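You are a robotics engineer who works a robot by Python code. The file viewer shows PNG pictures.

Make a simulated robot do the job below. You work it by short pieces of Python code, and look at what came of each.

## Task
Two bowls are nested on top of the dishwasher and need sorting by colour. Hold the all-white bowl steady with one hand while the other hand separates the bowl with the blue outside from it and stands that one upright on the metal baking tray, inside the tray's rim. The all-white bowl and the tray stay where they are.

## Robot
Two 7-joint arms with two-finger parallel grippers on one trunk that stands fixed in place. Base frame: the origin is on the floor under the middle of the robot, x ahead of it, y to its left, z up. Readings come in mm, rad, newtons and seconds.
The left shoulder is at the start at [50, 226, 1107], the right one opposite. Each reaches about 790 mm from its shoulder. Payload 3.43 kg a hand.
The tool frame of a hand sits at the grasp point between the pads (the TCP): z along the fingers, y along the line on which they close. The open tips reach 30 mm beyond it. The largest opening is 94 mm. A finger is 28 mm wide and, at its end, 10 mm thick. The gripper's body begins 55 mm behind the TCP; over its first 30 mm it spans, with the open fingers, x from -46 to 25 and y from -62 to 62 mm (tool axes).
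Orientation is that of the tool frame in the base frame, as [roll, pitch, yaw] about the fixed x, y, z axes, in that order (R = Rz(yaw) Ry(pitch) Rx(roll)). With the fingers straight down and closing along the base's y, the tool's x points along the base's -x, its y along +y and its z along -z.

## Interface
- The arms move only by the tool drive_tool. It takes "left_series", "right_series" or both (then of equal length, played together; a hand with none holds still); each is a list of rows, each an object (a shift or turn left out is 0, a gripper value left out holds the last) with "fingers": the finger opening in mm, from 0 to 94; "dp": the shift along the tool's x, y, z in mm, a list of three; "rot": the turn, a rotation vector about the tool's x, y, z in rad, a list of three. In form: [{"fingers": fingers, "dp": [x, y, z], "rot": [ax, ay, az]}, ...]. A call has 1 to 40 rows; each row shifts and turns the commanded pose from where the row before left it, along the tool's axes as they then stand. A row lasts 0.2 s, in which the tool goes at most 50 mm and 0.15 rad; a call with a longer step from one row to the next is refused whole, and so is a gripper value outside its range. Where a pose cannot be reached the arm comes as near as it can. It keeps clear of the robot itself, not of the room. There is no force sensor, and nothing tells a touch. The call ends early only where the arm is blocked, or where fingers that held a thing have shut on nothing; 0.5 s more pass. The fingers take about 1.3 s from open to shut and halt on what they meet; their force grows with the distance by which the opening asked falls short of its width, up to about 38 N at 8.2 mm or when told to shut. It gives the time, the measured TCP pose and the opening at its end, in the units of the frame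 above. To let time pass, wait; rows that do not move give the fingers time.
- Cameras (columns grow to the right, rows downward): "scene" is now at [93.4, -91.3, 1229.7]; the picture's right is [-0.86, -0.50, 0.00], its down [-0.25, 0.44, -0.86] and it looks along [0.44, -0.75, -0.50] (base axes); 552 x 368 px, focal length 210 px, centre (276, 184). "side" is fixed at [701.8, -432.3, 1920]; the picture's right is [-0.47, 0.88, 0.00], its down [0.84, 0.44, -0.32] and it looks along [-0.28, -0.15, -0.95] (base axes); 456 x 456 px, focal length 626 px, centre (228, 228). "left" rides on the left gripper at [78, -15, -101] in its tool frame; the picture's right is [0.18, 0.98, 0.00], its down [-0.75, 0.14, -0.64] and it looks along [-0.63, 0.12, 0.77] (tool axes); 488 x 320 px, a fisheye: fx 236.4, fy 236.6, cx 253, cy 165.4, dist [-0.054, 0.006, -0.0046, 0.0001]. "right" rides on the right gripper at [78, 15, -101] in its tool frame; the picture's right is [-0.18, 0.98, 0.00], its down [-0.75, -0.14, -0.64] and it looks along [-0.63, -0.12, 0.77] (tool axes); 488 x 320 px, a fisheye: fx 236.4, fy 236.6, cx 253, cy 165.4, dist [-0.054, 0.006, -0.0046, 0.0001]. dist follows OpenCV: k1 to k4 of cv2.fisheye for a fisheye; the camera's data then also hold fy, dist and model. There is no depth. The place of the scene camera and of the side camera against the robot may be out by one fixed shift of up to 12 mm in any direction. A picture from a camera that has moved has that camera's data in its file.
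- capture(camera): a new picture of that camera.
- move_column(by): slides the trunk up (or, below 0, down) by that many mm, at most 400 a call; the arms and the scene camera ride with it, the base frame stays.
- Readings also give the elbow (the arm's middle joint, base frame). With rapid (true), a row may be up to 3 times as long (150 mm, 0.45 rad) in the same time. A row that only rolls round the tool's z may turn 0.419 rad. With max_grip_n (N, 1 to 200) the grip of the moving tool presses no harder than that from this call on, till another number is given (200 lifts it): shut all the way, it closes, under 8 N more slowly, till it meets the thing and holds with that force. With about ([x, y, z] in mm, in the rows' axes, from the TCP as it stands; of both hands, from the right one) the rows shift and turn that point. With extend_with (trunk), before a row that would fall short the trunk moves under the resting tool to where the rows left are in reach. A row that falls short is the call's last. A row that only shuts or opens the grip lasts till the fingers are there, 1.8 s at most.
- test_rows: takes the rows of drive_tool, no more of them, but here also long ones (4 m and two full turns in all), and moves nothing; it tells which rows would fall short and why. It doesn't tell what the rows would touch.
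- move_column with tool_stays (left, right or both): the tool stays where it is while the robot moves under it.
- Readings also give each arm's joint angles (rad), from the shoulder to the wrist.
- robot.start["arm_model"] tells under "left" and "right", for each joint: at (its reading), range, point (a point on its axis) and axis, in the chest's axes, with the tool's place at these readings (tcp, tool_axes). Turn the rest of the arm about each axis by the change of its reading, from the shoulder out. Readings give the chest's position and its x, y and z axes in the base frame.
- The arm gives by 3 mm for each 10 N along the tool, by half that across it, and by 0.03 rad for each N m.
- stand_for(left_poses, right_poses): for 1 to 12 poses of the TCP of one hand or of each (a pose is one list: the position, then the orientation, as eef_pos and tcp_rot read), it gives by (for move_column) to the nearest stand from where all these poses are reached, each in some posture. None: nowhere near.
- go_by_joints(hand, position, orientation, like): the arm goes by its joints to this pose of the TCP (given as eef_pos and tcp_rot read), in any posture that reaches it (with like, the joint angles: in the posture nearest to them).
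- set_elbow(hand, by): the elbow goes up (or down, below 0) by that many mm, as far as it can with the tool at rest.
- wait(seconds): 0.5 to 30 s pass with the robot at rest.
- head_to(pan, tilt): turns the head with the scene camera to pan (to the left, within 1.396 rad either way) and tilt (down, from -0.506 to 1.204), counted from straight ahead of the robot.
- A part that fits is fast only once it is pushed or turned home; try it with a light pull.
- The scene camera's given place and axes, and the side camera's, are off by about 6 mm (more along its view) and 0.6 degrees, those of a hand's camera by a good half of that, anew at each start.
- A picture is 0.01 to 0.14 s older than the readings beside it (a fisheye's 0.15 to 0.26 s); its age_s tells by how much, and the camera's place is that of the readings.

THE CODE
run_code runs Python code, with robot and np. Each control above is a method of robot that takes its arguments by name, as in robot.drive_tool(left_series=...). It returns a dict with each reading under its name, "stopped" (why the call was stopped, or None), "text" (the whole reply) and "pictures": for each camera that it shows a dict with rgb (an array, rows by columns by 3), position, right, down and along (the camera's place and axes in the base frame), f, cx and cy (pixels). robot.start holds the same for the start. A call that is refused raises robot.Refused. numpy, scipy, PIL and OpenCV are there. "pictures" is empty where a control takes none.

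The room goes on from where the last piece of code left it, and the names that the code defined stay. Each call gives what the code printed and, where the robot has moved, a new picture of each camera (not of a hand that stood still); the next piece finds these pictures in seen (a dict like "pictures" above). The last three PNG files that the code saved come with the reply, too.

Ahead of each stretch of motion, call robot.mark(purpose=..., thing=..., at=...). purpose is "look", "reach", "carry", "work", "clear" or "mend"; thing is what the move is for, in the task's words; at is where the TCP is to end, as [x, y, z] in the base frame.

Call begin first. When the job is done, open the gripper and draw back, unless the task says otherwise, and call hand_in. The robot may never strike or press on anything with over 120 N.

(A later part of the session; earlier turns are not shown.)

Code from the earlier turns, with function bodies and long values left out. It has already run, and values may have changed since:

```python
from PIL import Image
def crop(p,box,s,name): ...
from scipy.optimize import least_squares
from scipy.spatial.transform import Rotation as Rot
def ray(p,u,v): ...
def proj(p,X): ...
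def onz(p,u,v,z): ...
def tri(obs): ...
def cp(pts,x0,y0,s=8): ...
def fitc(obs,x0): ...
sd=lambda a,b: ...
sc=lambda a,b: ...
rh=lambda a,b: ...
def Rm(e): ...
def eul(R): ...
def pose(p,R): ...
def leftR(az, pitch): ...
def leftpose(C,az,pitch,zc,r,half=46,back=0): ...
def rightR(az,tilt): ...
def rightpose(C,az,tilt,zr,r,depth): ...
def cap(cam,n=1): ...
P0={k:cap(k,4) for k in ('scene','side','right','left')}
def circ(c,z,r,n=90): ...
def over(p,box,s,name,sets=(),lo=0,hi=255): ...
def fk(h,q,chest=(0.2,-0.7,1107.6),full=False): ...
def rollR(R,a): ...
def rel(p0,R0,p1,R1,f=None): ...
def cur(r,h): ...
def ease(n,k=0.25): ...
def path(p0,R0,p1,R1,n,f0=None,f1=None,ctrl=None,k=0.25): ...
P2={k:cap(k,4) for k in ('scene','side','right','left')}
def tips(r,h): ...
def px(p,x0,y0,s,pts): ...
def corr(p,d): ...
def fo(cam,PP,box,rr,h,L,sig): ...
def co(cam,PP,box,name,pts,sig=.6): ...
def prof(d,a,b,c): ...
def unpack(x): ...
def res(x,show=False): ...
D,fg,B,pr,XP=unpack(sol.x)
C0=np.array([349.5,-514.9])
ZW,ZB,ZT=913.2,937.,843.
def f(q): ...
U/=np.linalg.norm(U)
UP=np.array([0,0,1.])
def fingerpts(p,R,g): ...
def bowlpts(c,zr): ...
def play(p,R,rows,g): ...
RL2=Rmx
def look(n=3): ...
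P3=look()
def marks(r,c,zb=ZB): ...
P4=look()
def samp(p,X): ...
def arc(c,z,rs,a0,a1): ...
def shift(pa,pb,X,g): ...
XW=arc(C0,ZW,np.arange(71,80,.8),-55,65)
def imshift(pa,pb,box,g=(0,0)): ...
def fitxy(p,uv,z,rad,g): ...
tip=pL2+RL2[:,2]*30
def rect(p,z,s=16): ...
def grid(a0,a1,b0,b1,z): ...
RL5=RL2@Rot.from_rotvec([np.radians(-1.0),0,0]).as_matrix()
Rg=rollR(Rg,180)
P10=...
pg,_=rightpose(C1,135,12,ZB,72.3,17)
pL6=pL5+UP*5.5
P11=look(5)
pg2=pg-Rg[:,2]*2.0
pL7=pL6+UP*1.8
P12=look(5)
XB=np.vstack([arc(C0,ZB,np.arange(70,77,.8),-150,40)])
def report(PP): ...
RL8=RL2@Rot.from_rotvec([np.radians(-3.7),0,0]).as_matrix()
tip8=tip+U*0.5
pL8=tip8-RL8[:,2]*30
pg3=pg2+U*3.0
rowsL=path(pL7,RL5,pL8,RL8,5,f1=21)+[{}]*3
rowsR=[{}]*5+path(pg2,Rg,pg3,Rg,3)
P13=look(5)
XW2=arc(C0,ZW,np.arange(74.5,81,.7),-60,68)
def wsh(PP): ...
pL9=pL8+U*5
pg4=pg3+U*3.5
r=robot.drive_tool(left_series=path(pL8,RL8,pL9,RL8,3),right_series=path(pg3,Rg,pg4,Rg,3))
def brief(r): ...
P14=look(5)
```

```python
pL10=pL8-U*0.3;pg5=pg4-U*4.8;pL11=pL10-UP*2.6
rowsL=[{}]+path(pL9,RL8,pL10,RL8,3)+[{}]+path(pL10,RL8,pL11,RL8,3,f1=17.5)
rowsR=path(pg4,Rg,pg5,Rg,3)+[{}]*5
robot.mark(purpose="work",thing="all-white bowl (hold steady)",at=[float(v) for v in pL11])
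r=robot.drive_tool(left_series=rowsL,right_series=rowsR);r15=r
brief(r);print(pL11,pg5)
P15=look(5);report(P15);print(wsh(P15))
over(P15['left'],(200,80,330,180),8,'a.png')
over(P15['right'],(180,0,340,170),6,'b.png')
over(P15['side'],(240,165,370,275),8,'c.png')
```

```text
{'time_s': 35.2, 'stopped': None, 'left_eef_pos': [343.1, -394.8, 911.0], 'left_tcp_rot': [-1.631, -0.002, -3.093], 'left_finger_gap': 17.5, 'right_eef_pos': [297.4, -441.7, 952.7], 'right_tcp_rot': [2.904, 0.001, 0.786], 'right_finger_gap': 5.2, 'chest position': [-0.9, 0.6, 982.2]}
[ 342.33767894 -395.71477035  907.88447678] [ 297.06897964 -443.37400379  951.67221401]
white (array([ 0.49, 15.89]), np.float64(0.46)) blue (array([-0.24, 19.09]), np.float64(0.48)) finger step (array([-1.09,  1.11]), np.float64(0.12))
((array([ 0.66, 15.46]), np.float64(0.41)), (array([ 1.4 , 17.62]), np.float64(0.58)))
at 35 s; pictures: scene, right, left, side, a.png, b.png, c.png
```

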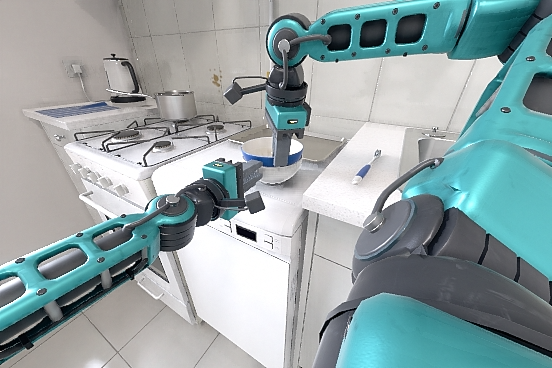

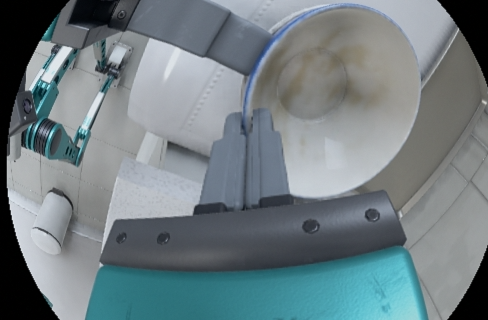

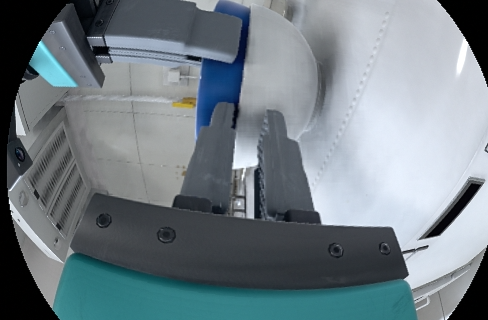

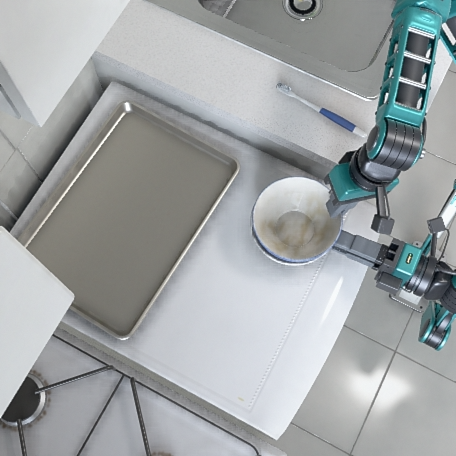

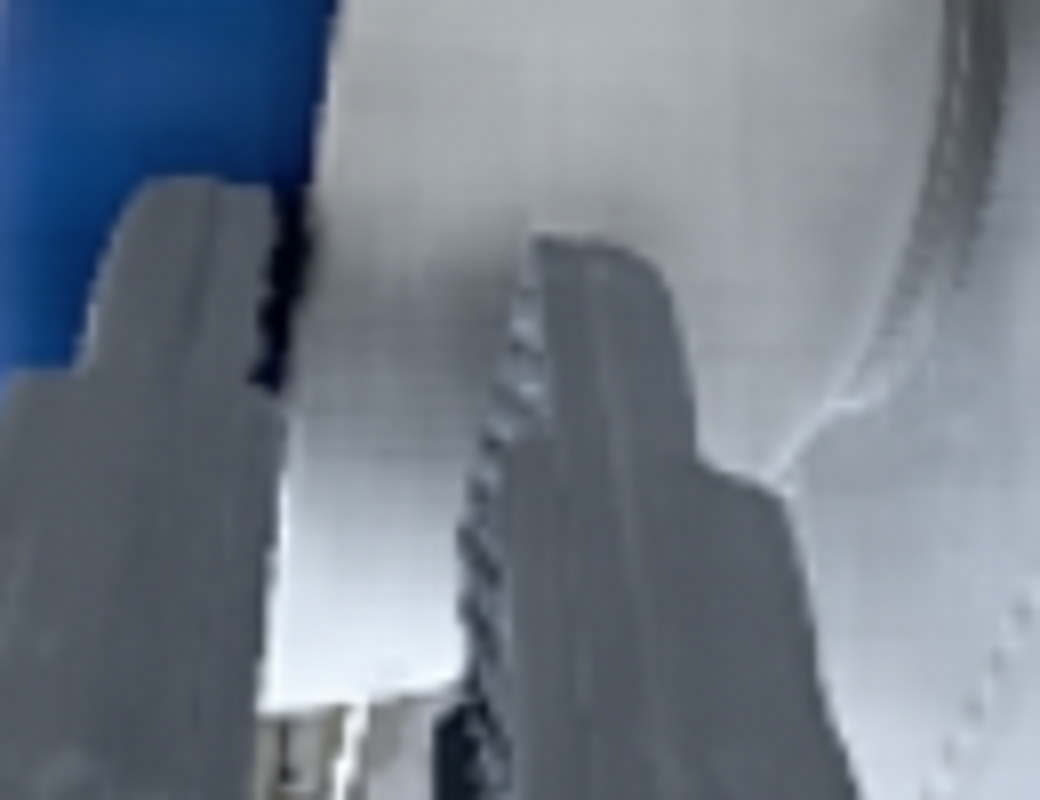

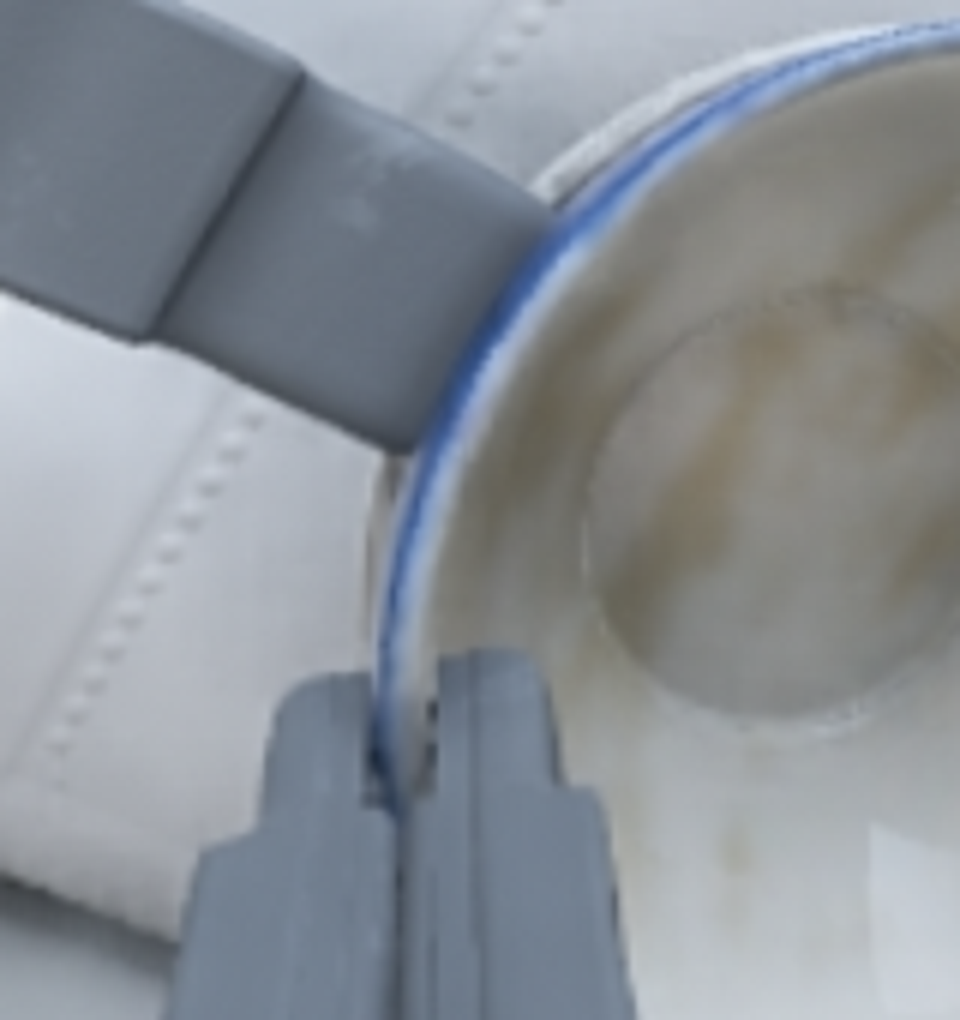

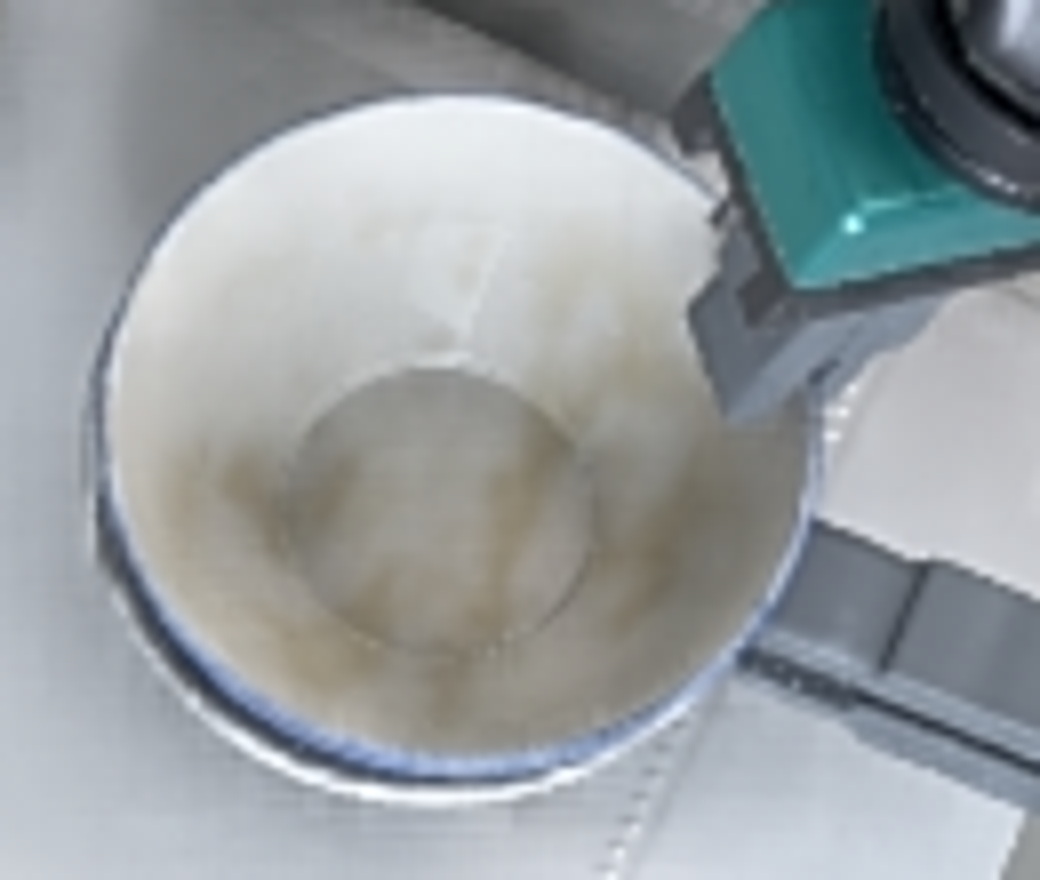

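```python
pg6=pg5+UP*9-U*0.5
robot.mark(purpose="carry",thing="bowl with the blue outside",at=[float(v) for v in pg6])
r=robot.drive_tool(right_series=path(pg5,Rg,pg6,Rg,5));r16=r
brief(r);print(pL11,pg6)
P16=look(5);report(P16);print(wsh(P16))
over(P16['left'],(200,80,330,180),8,'a.png')
over(P16['right'],(180,0,340,170),6,'b.png')
over(P16['scene'],(215,110,320,195),10,'c.png')
```

```text
{'time_s': 36.4, 'stopped': None, 'left_eef_pos': [343.0, -395.4, 912.3], 'left_tcp_rot': [-1.623, -0.005, -3.095], 'left_finger_gap': 18.2, 'right_eef_pos': [297.8, -443.0, 956.7], 'right_tcp_rot': [2.918, 0.008, 0.786], 'right_finger_gap': 4.7, 'chest position': [-0.6, 0.3, 982.2]}
[ 342.33767894 -395.71477035  907.88447678] [ 297.09896893 -443.87310363  960.67221401]
white (array([ 1.27, 16.18]), np.float64(0.45)) blue (array([-0.46, 18.14]), np.float64(0.5)) finger step (array([-2.1 ,  0.51]), np.float64(0.12))
((array([ 1.35, 15.55]), np.float64(0.47)), (array([ 2.83, 15.84]), np.float64(0.37)))
at 36 s; pictures: scene, right, side, a.png, b.png, c.png
```

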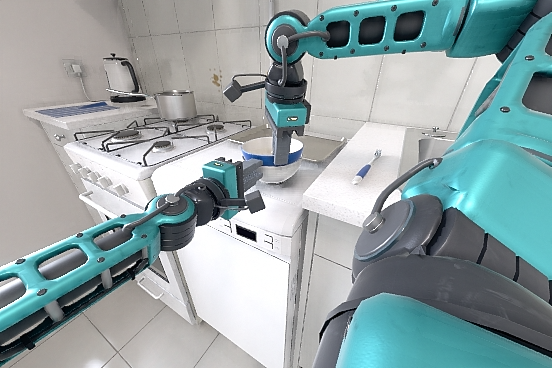

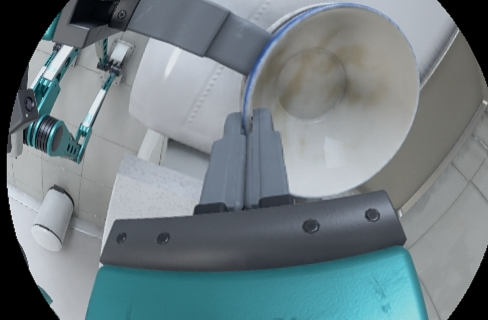

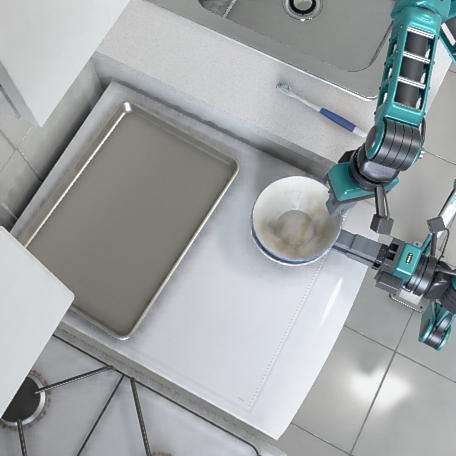

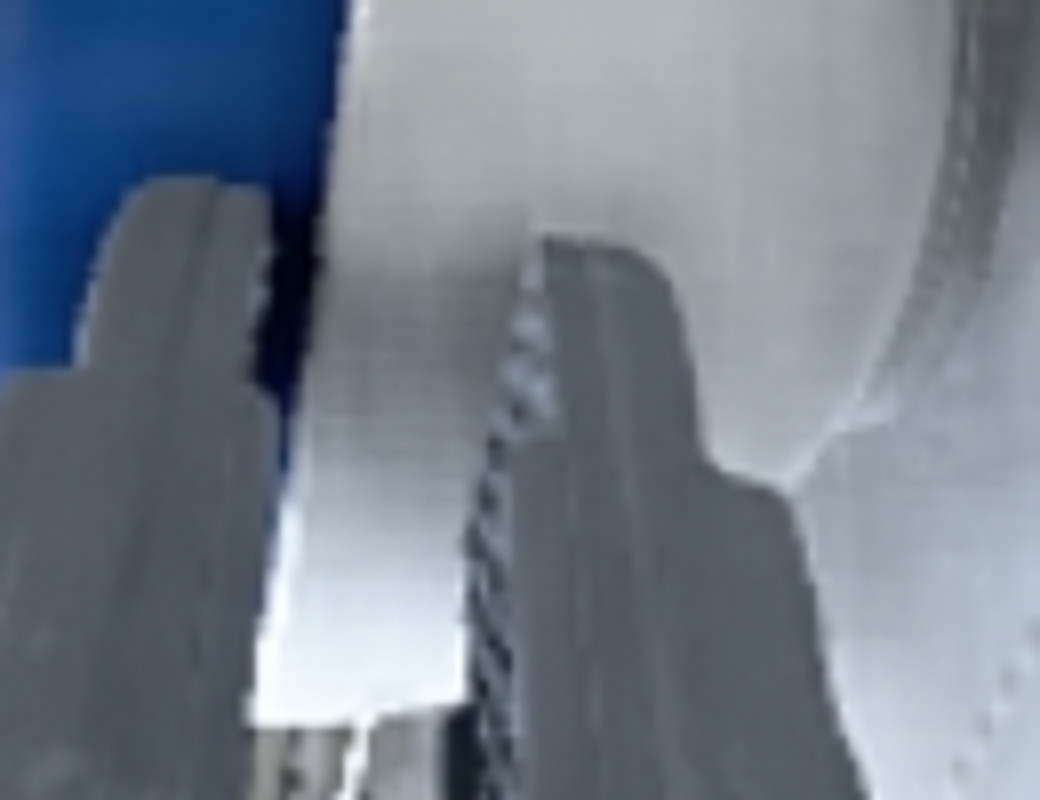

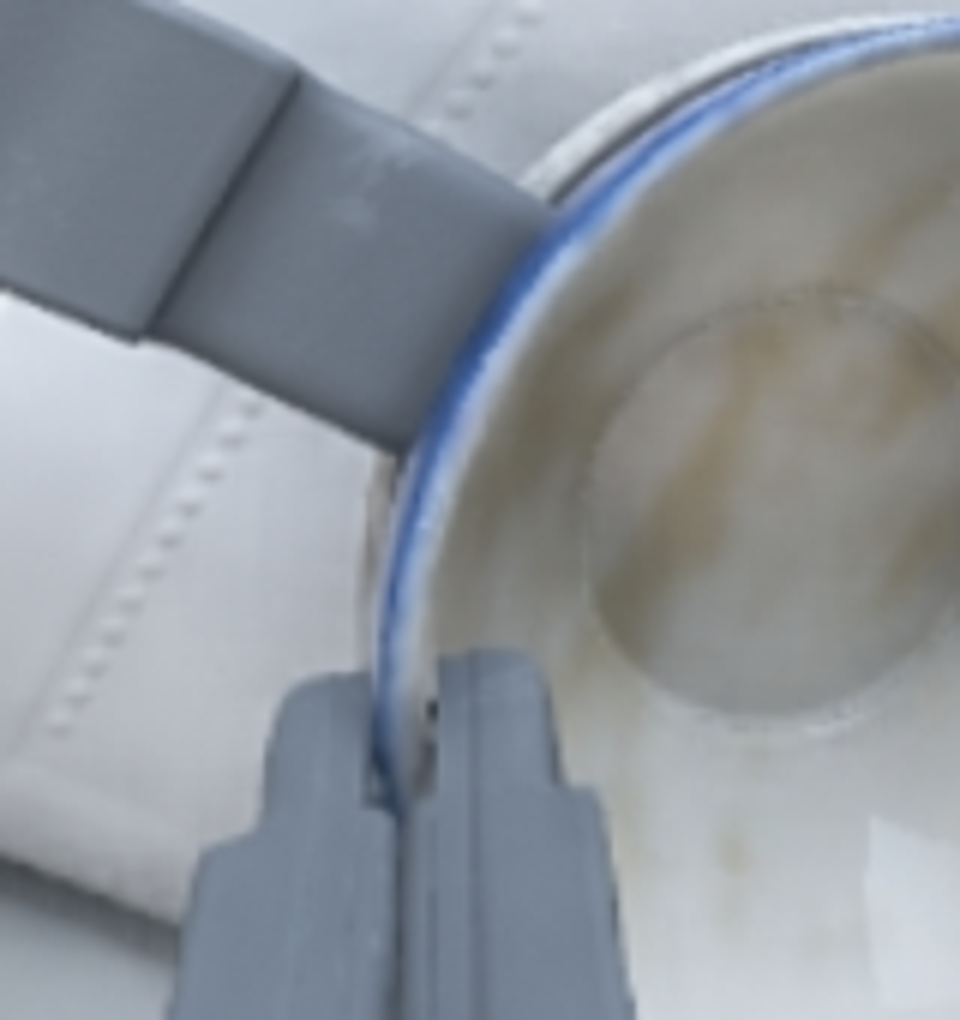

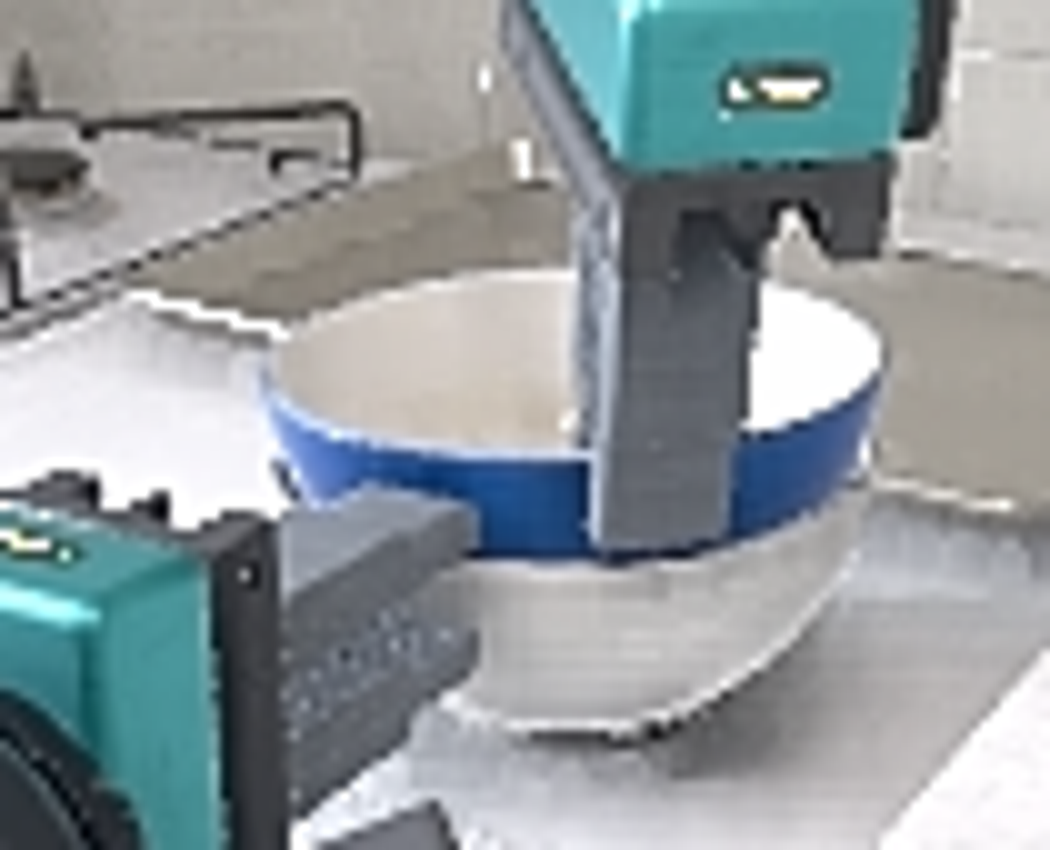

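```python
Cw=C0+[0.4,16]
def mk(c): return [(circ(c,ZW,75.3),(0,200,0)),(circ(c,ZB,75),(255,160,0)),(circ(c,ZT,32,40),(255,0,255))]
over(P15['left'],(170,0,350,180),4,'a1.png',mk(Cw));over(P16['left'],(170,0,350,180),4,'a2.png',mk(Cw))
over(P15['scene'],(232,125,312,195),9,'b1.png',mk(Cw));over(P16['scene'],(232,125,312,195),9,'b2.png',mk(Cw))
over(P15['side'],(243,168,348,273),7,'c1.png');over(P16['side'],(243,168,348,273),7,'c2.png')
def pair(n):
    Image.fromarray(np.hstack([np.array(Image.open(n+'1.png')),np.array(Image.open(n+'2.png'))])).save(n+'.png')
for n in 'abc':pair(n)
```

```text
at 36 s; pictures: a.png, b.png, c.png
```

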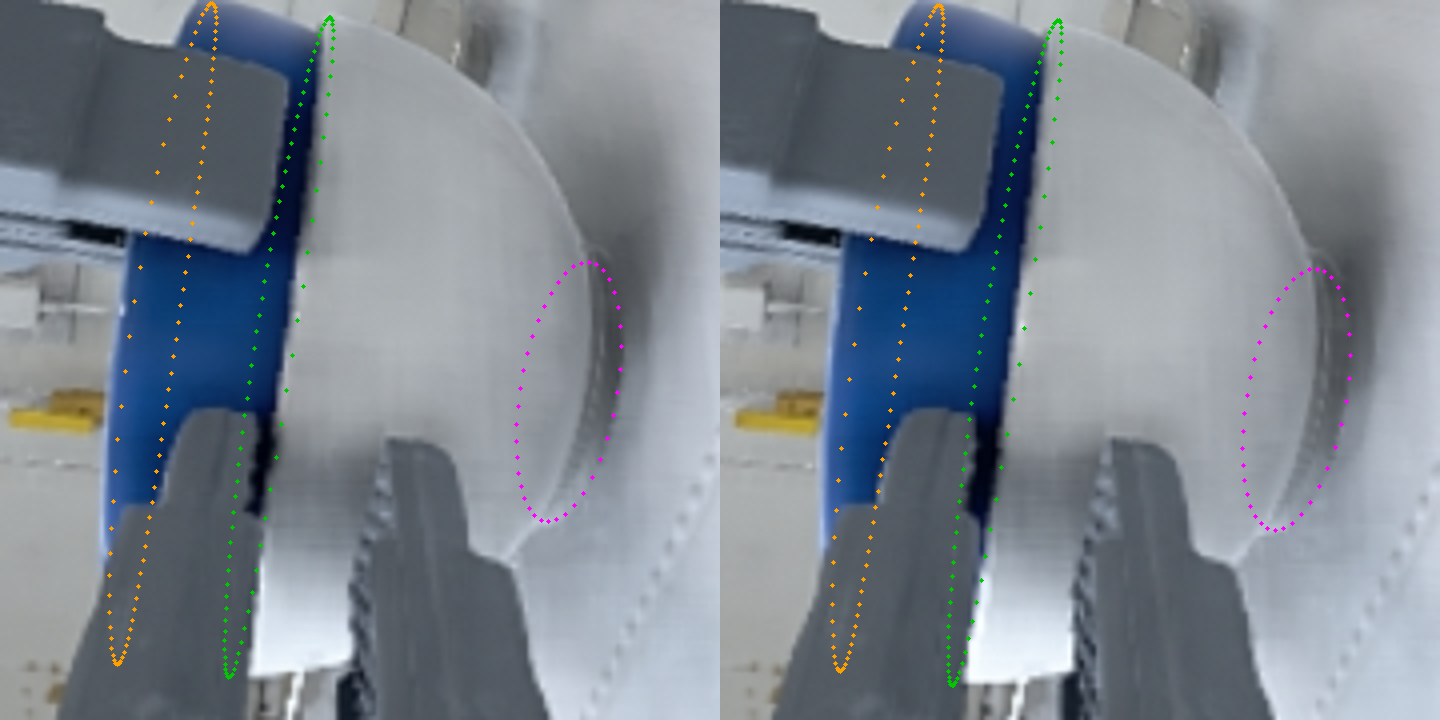

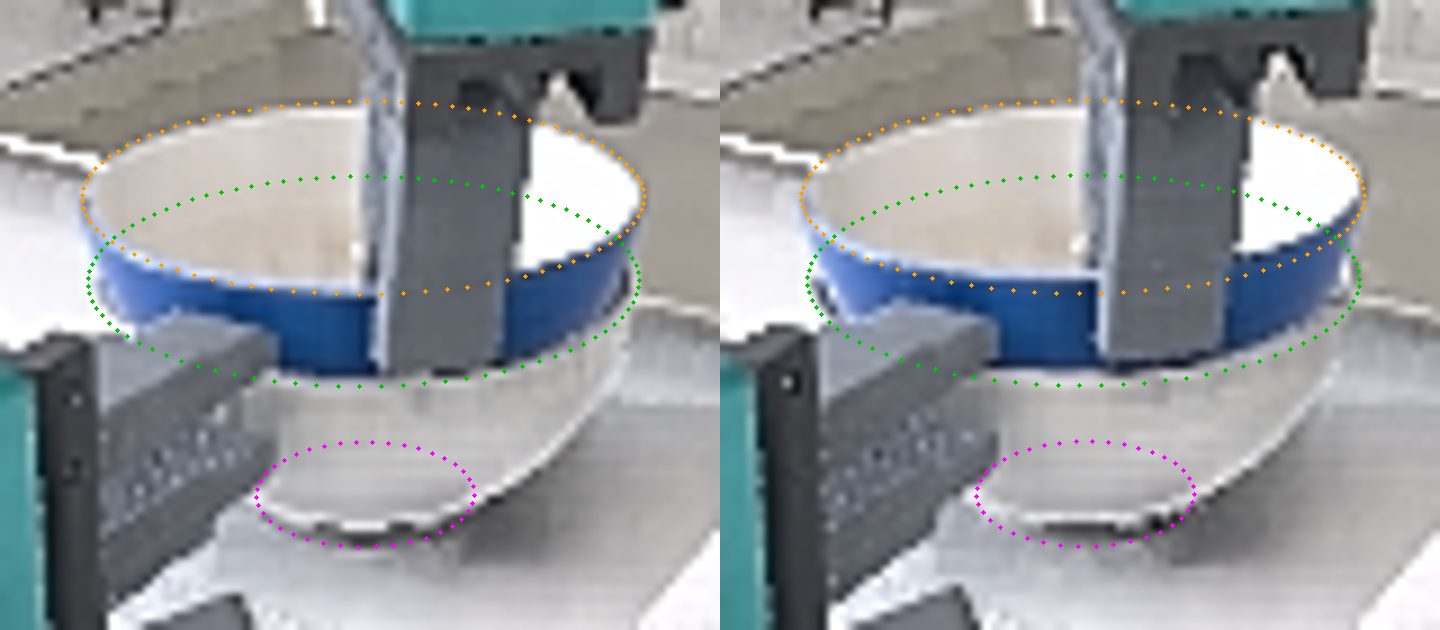

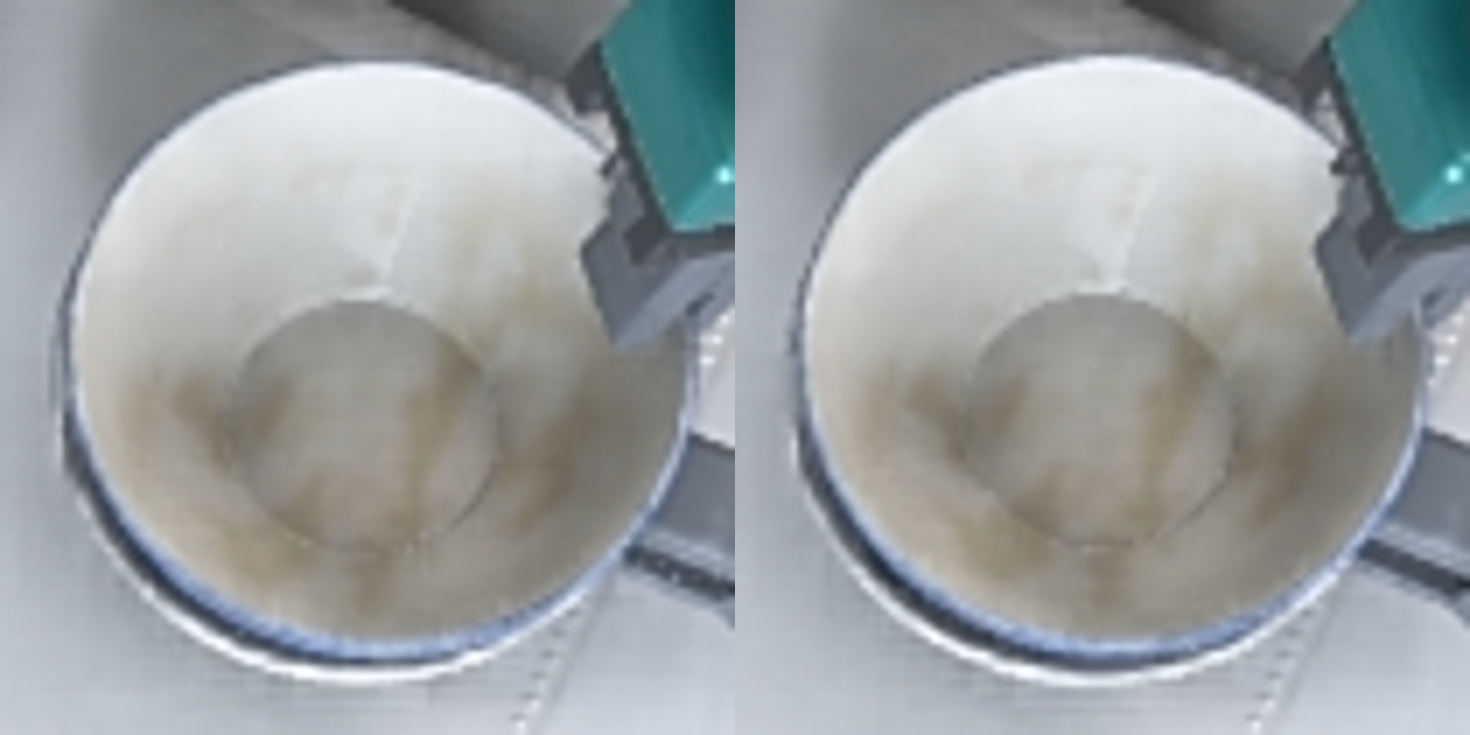

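```python
pg7=pg6-U*4.5-UP*6.5
robot.mark(purpose="mend",thing="bowl with the blue outside",at=[float(v) for v in pg7])
r=robot.drive_tool(right_series=path(pg6,Rg,pg7,Rg,6,ctrl=[pg6-U*3.5-UP*3.5]));r17=r
brief(r);print(pL11,pg7)
P17=look(5);report(P17);print(wsh(P17))
over(P17['left'],(200,80,330,180),8,'a.png')
over(P17['right'],(180,0,340,170),6,'b.png')
over(P17['scene'],(232,125,312,195),9,'c1.png',mk(Cw));over(P17['side'],(243,168,348,273),6,'c2.png');pair('c')
```

```text
{'time_s': 37.6, 'stopped': None, 'left_eef_pos': [344.4, -395.4, 910.9], 'left_tcp_rot': [-1.624, -0.003, -3.09], 'left_finger_gap': 17.6, 'right_eef_pos': [297.8, -446.7, 955.0], 'right_tcp_rot': [2.909, -0.001, 0.792], 'right_finger_gap': 4.7, 'chest position': [-1.1, 0.7, 982.2]}
[ 342.33767894 -395.71477035  907.88447678] [ 297.36887254 -448.36500212  954.17221401]
white (array([ 1.87, 15.13]), np.float64(0.41)) blue (array([ 0.58, 15.91]), np.float64(0.46)) finger step (array([-1.29,  0.21]), np.float64(0.12))
((array([ 1.91, 14.65]), np.float64(0.45)), (array([ 4.95, 17.18]), np.float64(0.53)))
at 38 s; pictures: scene, side, c1.png, c2.png, c.png
```

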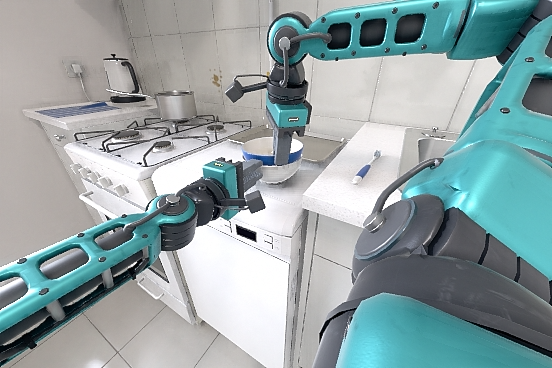

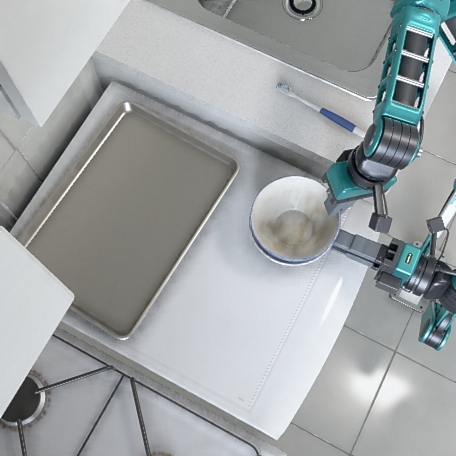

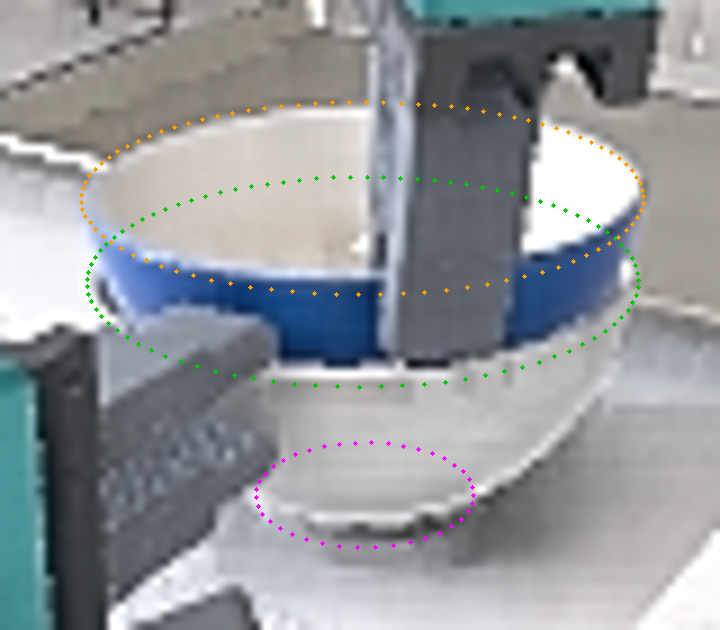

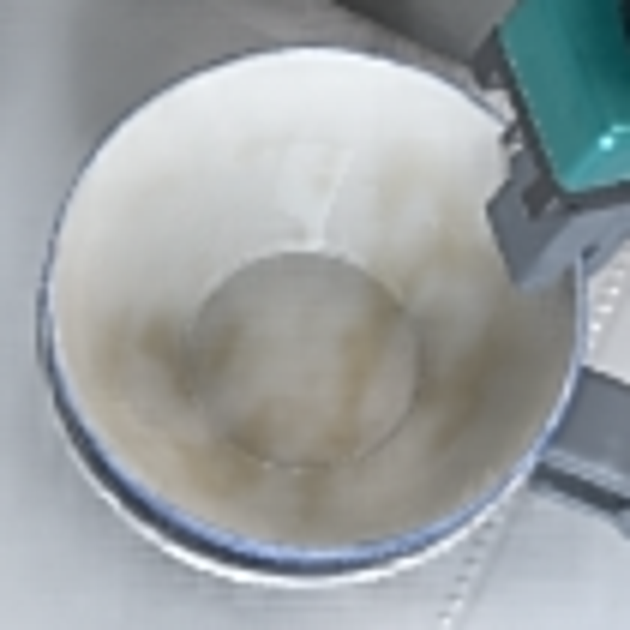

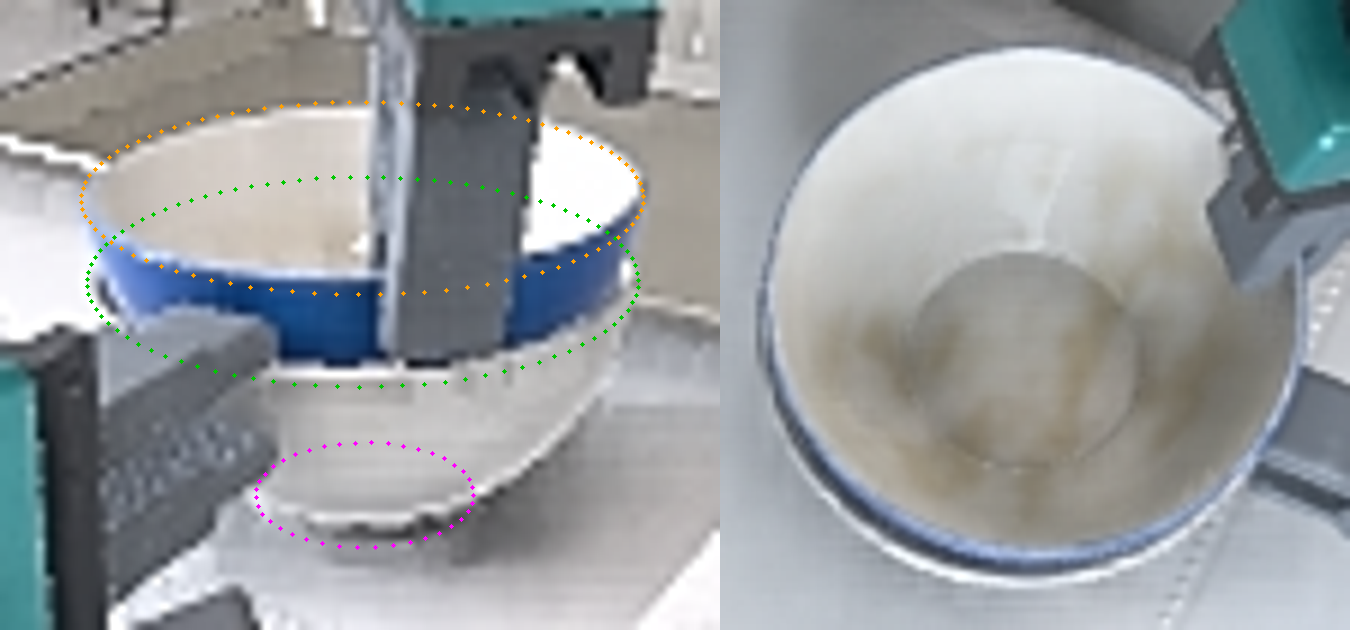

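```python
def fit6(pairs,X,c,g):
    # photometric pose change (shift + tilt) of points X about c
    refs=[]
    for pa,pb,Xs in pairs:
        ref=samp(pa,Xs);refs.append((ref-ref.mean())/ref.std())
    def f(d):
        R=Rot.from_rotvec([d[3]/100,d[4]/100,0]).as_matrix();o=[]
        for (pa,pb,Xs),ref in zip(pairs,refs):
            v=samp(pb,(Xs-c)@R.T+c+d[:3]);o.append(((v-v.mean())/v.std()-ref)/np.sqrt(len(v)))
        return np.concatenate(o)
    s=least_squares(f,g);return s.x.round(2),np.sqrt((s.fun**2).sum()/len(pairs)).round(2)
P0s=corr(P0['side'],D['side']);P2r=corr(P2['right'],D['right'])
def bluepose(PP,g=(0.1,16,.1,.1,.1)):
    return fit6([(P0s,PP['side'],arc(C0,ZB,np.arange(69,75.5,.8),-170,40)),(P3['scene'],PP['scene'],np.vstack([arc(C0,ZB,np.arange(62,86,1.),a,b) for a,b in((-50,60),(100,118),(170,215))]))],None,np.r_[C0,ZB],g)
def whitepose(PP,g=(0.1,16,.1,.1,.1)):
    return fit6([(P3['side'],PP['side'],XW2),(P3['scene'],PP['scene'],np.vstack([arc(C0,z,[75],a,b) for z in np.arange(906,921) for a,b in((108,120),(165,200))]+[arc(C0,ZT+5,np.arange(20,50,1.),110,200)]))],None,np.r_[C0,ZW],g)
for n,PP in(('11',P11),('12',P12),('13',P13),('15',P15),('16',P16),('17',P17)):print(n,'blue',bluepose(PP),'white',whitepose(PP))
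over(P17['left'],(200,80,330,180),8,'a.png')
over(P17['right'],(180,0,340,170),6,'b.png')
over(P12['left'],(170,0,350,180),4,'d1.png');over(P17['left'],(170,0,350,180),4,'d2.png');pair('d')
for n in 'abd': Image.open(n+'.png').copy().save(n+'.png')
```

```text
11 blue (array([ 0.78, 16.32,  0.12,  0.26, -0.28]), np.float64(0.4)) white (array([-0.2 , 15.06, -1.01, -1.84,  2.89]), np.float64(0.48))
12 blue (array([-0.78, 15.92,  0.15,  0.67,  0.31]), np.float64(0.39)) white (array([-0.4 , 14.49, -0.65, -2.19,  2.77]), np.float64(0.44))
13 blue (array([-0.27, 18.56,  1.06,  1.6 ,  1.75]), np.float64(0.4)) white (array([ 0.84, 14.08,  0.06,  1.19, -0.21]), np.float64(0.36))
15 blue (array([-0.28, 19.62,  0.95,  1.52,  1.53]), np.float64(0.41)) white (array([ 0.11, 15.25, -0.28, -1.42,  2.04]), np.float64(0.47))
16 blue (array([-0.16, 18.84,  2.36,  2.16,  4.33]), np.float64(0.43)) white (array([ 1.57, 15.86,  0.79,  1.73,  0.21]), np.float64(0.44))
17 blue (array([ 0.69, 16.53,  1.65,  1.9 ,  4.06]), np.float64(0.42)) white (array([ 2.14, 15.25,  0.69,  3.8 ,  0.16]), np.float64(0.5))
at 38 s; pictures: a.png, b.png, d.png
```

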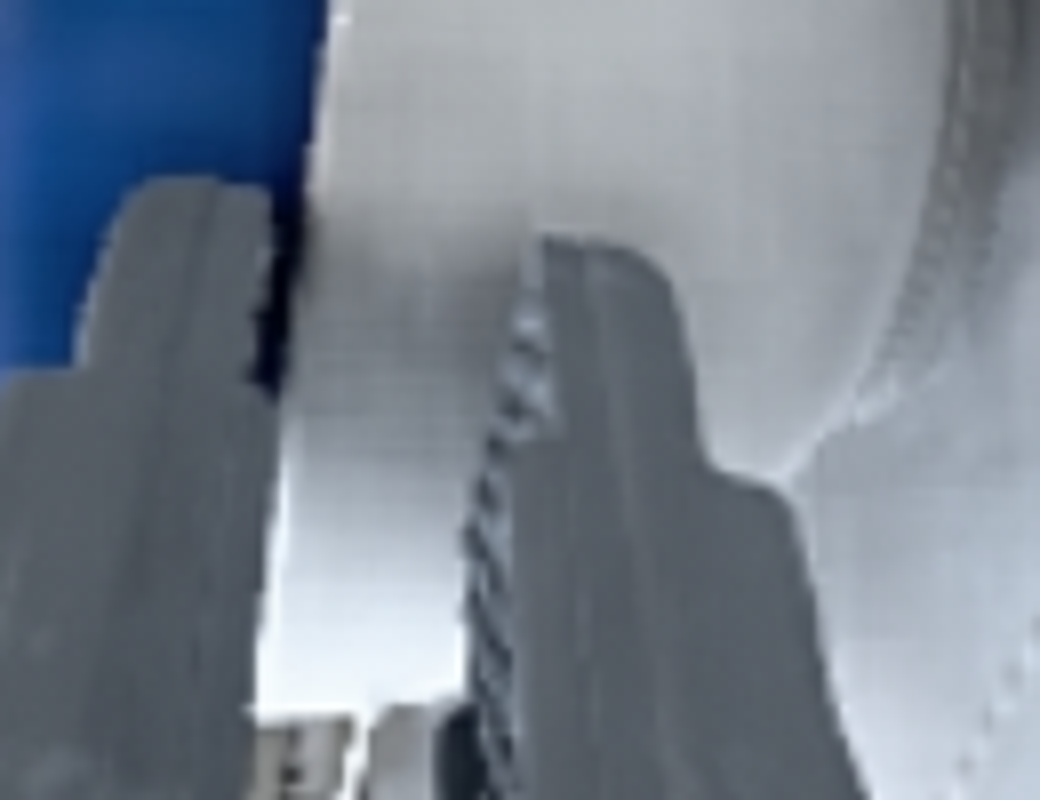

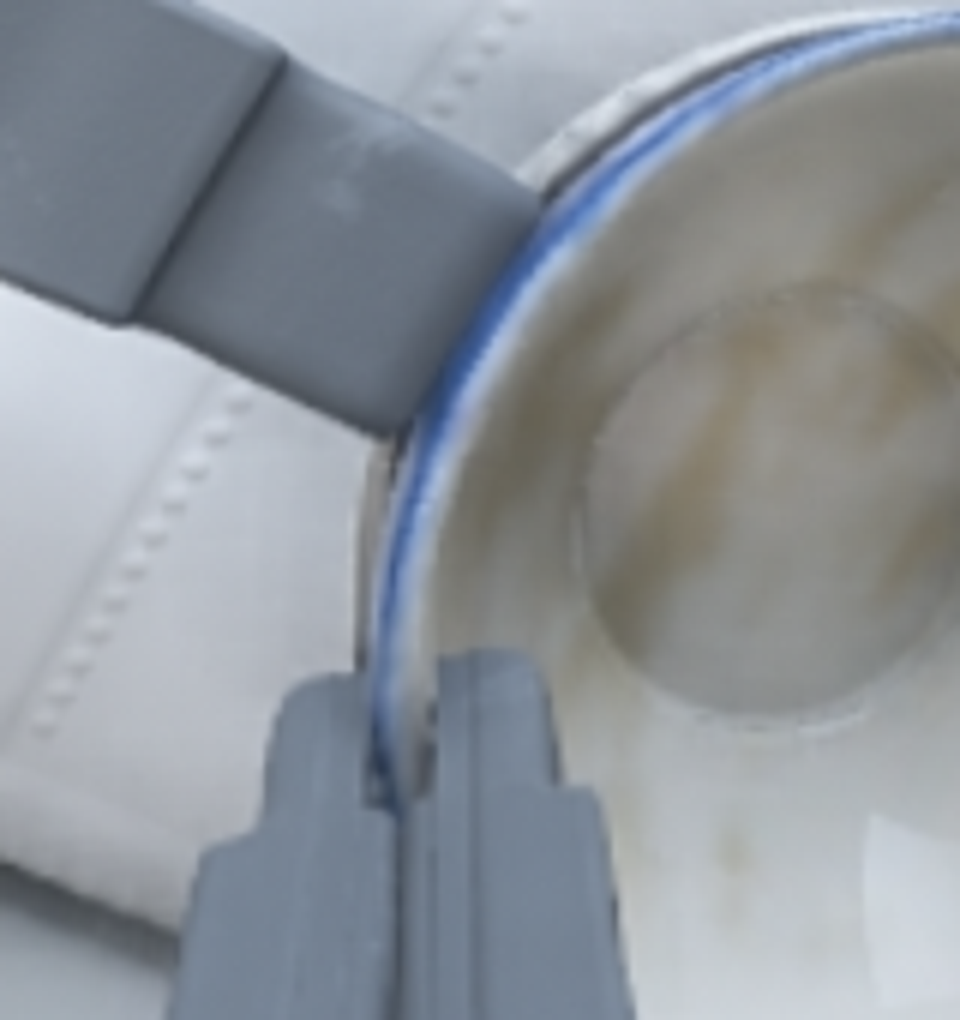

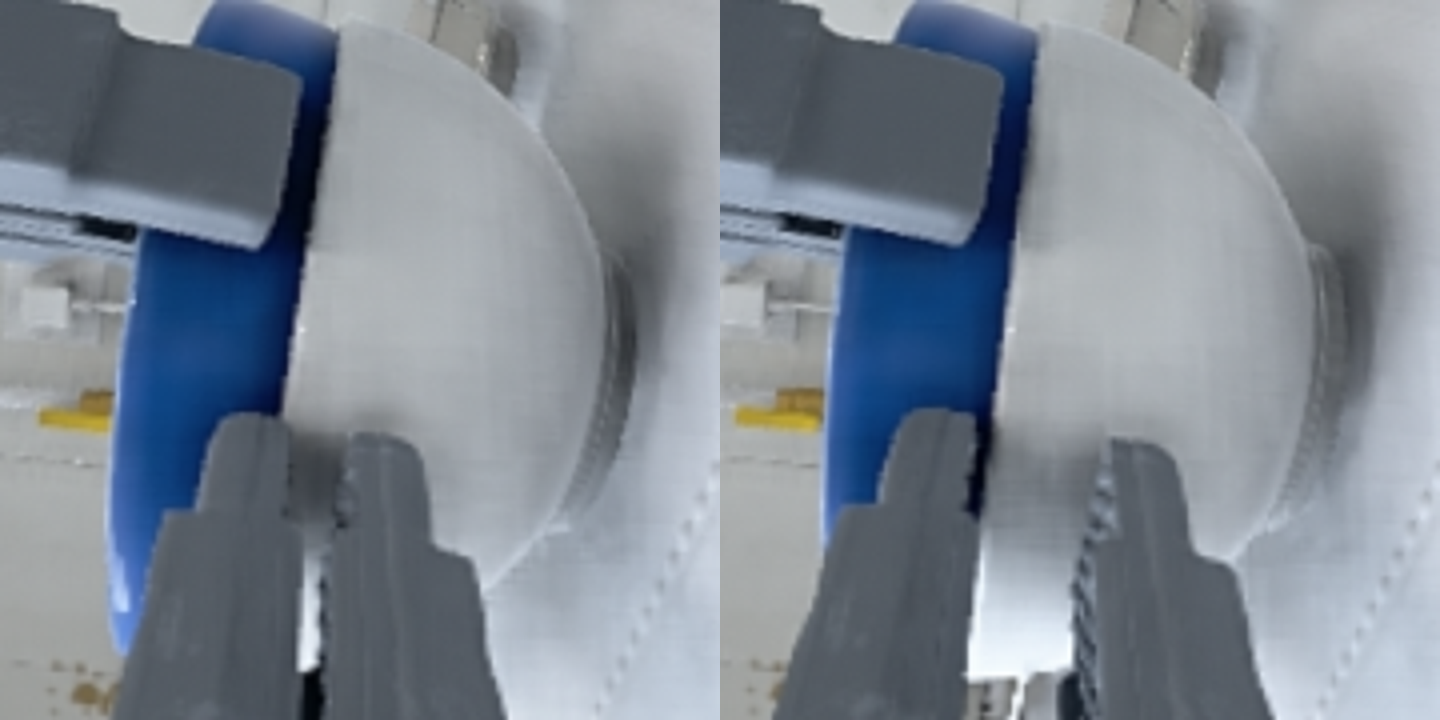

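```python
pin=np.array([0,0,22.])
Rg8=Rot.from_rotvec([-0.054,-0.074,0]).as_matrix()@Rg
pg8=pg7+Rg@pin-Rg8@pin-UP*2.0-U*0.3
robot.mark(purpose="mend",thing="bowl with the blue outside",at=[float(v) for v in pg8])
r=robot.drive_tool(right_series=path(pg7,Rg,pg8,Rg8,5));r18=r
brief(r);print(pL11,pg8,eul(Rg8))
P18=look(5);report(P18);print(bluepose(P18),whitepose(P18))
def views(PP):
    over(PP['scene'],(232,125,312,195),9,'c1.png',mk(Cw));over(PP['side'],(243,168,348,273),6,'c2.png');pair('c')
    over(PP['left'],(200,80,330,180),8,'l%d.png'%len(done));over(PP['right'],(180,0,340,170),6,'r%d.png'%len(done));done.append(1)
done=[];views(P18)
```

```text
{'time_s': 38.9, 'stopped': None, 'left_eef_pos': [343.0, -396.6, 907.2], 'left_tcp_rot': [-1.638, 0.001, -3.092], 'left_finger_gap': 16.4, 'right_eef_pos': [296.1, -447.5, 952.7], 'right_tcp_rot': [2.841, -0.015, 0.787], 'right_finger_gap': 4.7, 'chest position': [0.3, 0.4, 982.8]}
[ 342.33767894 -395.71477035  907.88447678] [ 295.81197531 -447.51521738  951.66856478] [ 2.84163745 -0.01412283  0.78603778]
white (array([-0.3 , 16.65]), np.float64(0.48)) blue (array([-0.23, 13.71]), np.float64(0.49)) finger step (array([ 0.56, -0.77]), np.float64(0.09))
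(array([-0.09, 13.61,  0.19,  1.22, -0.28]), np.float64(0.41)) (array([-1.000e-02,  1.558e+01, -1.260e+00,  1.450e+00, -2.070e+00]), np.float64(0.42))
at 39 s; pictures: scene, right, left, side, c.png, l0.png, r0.png
```

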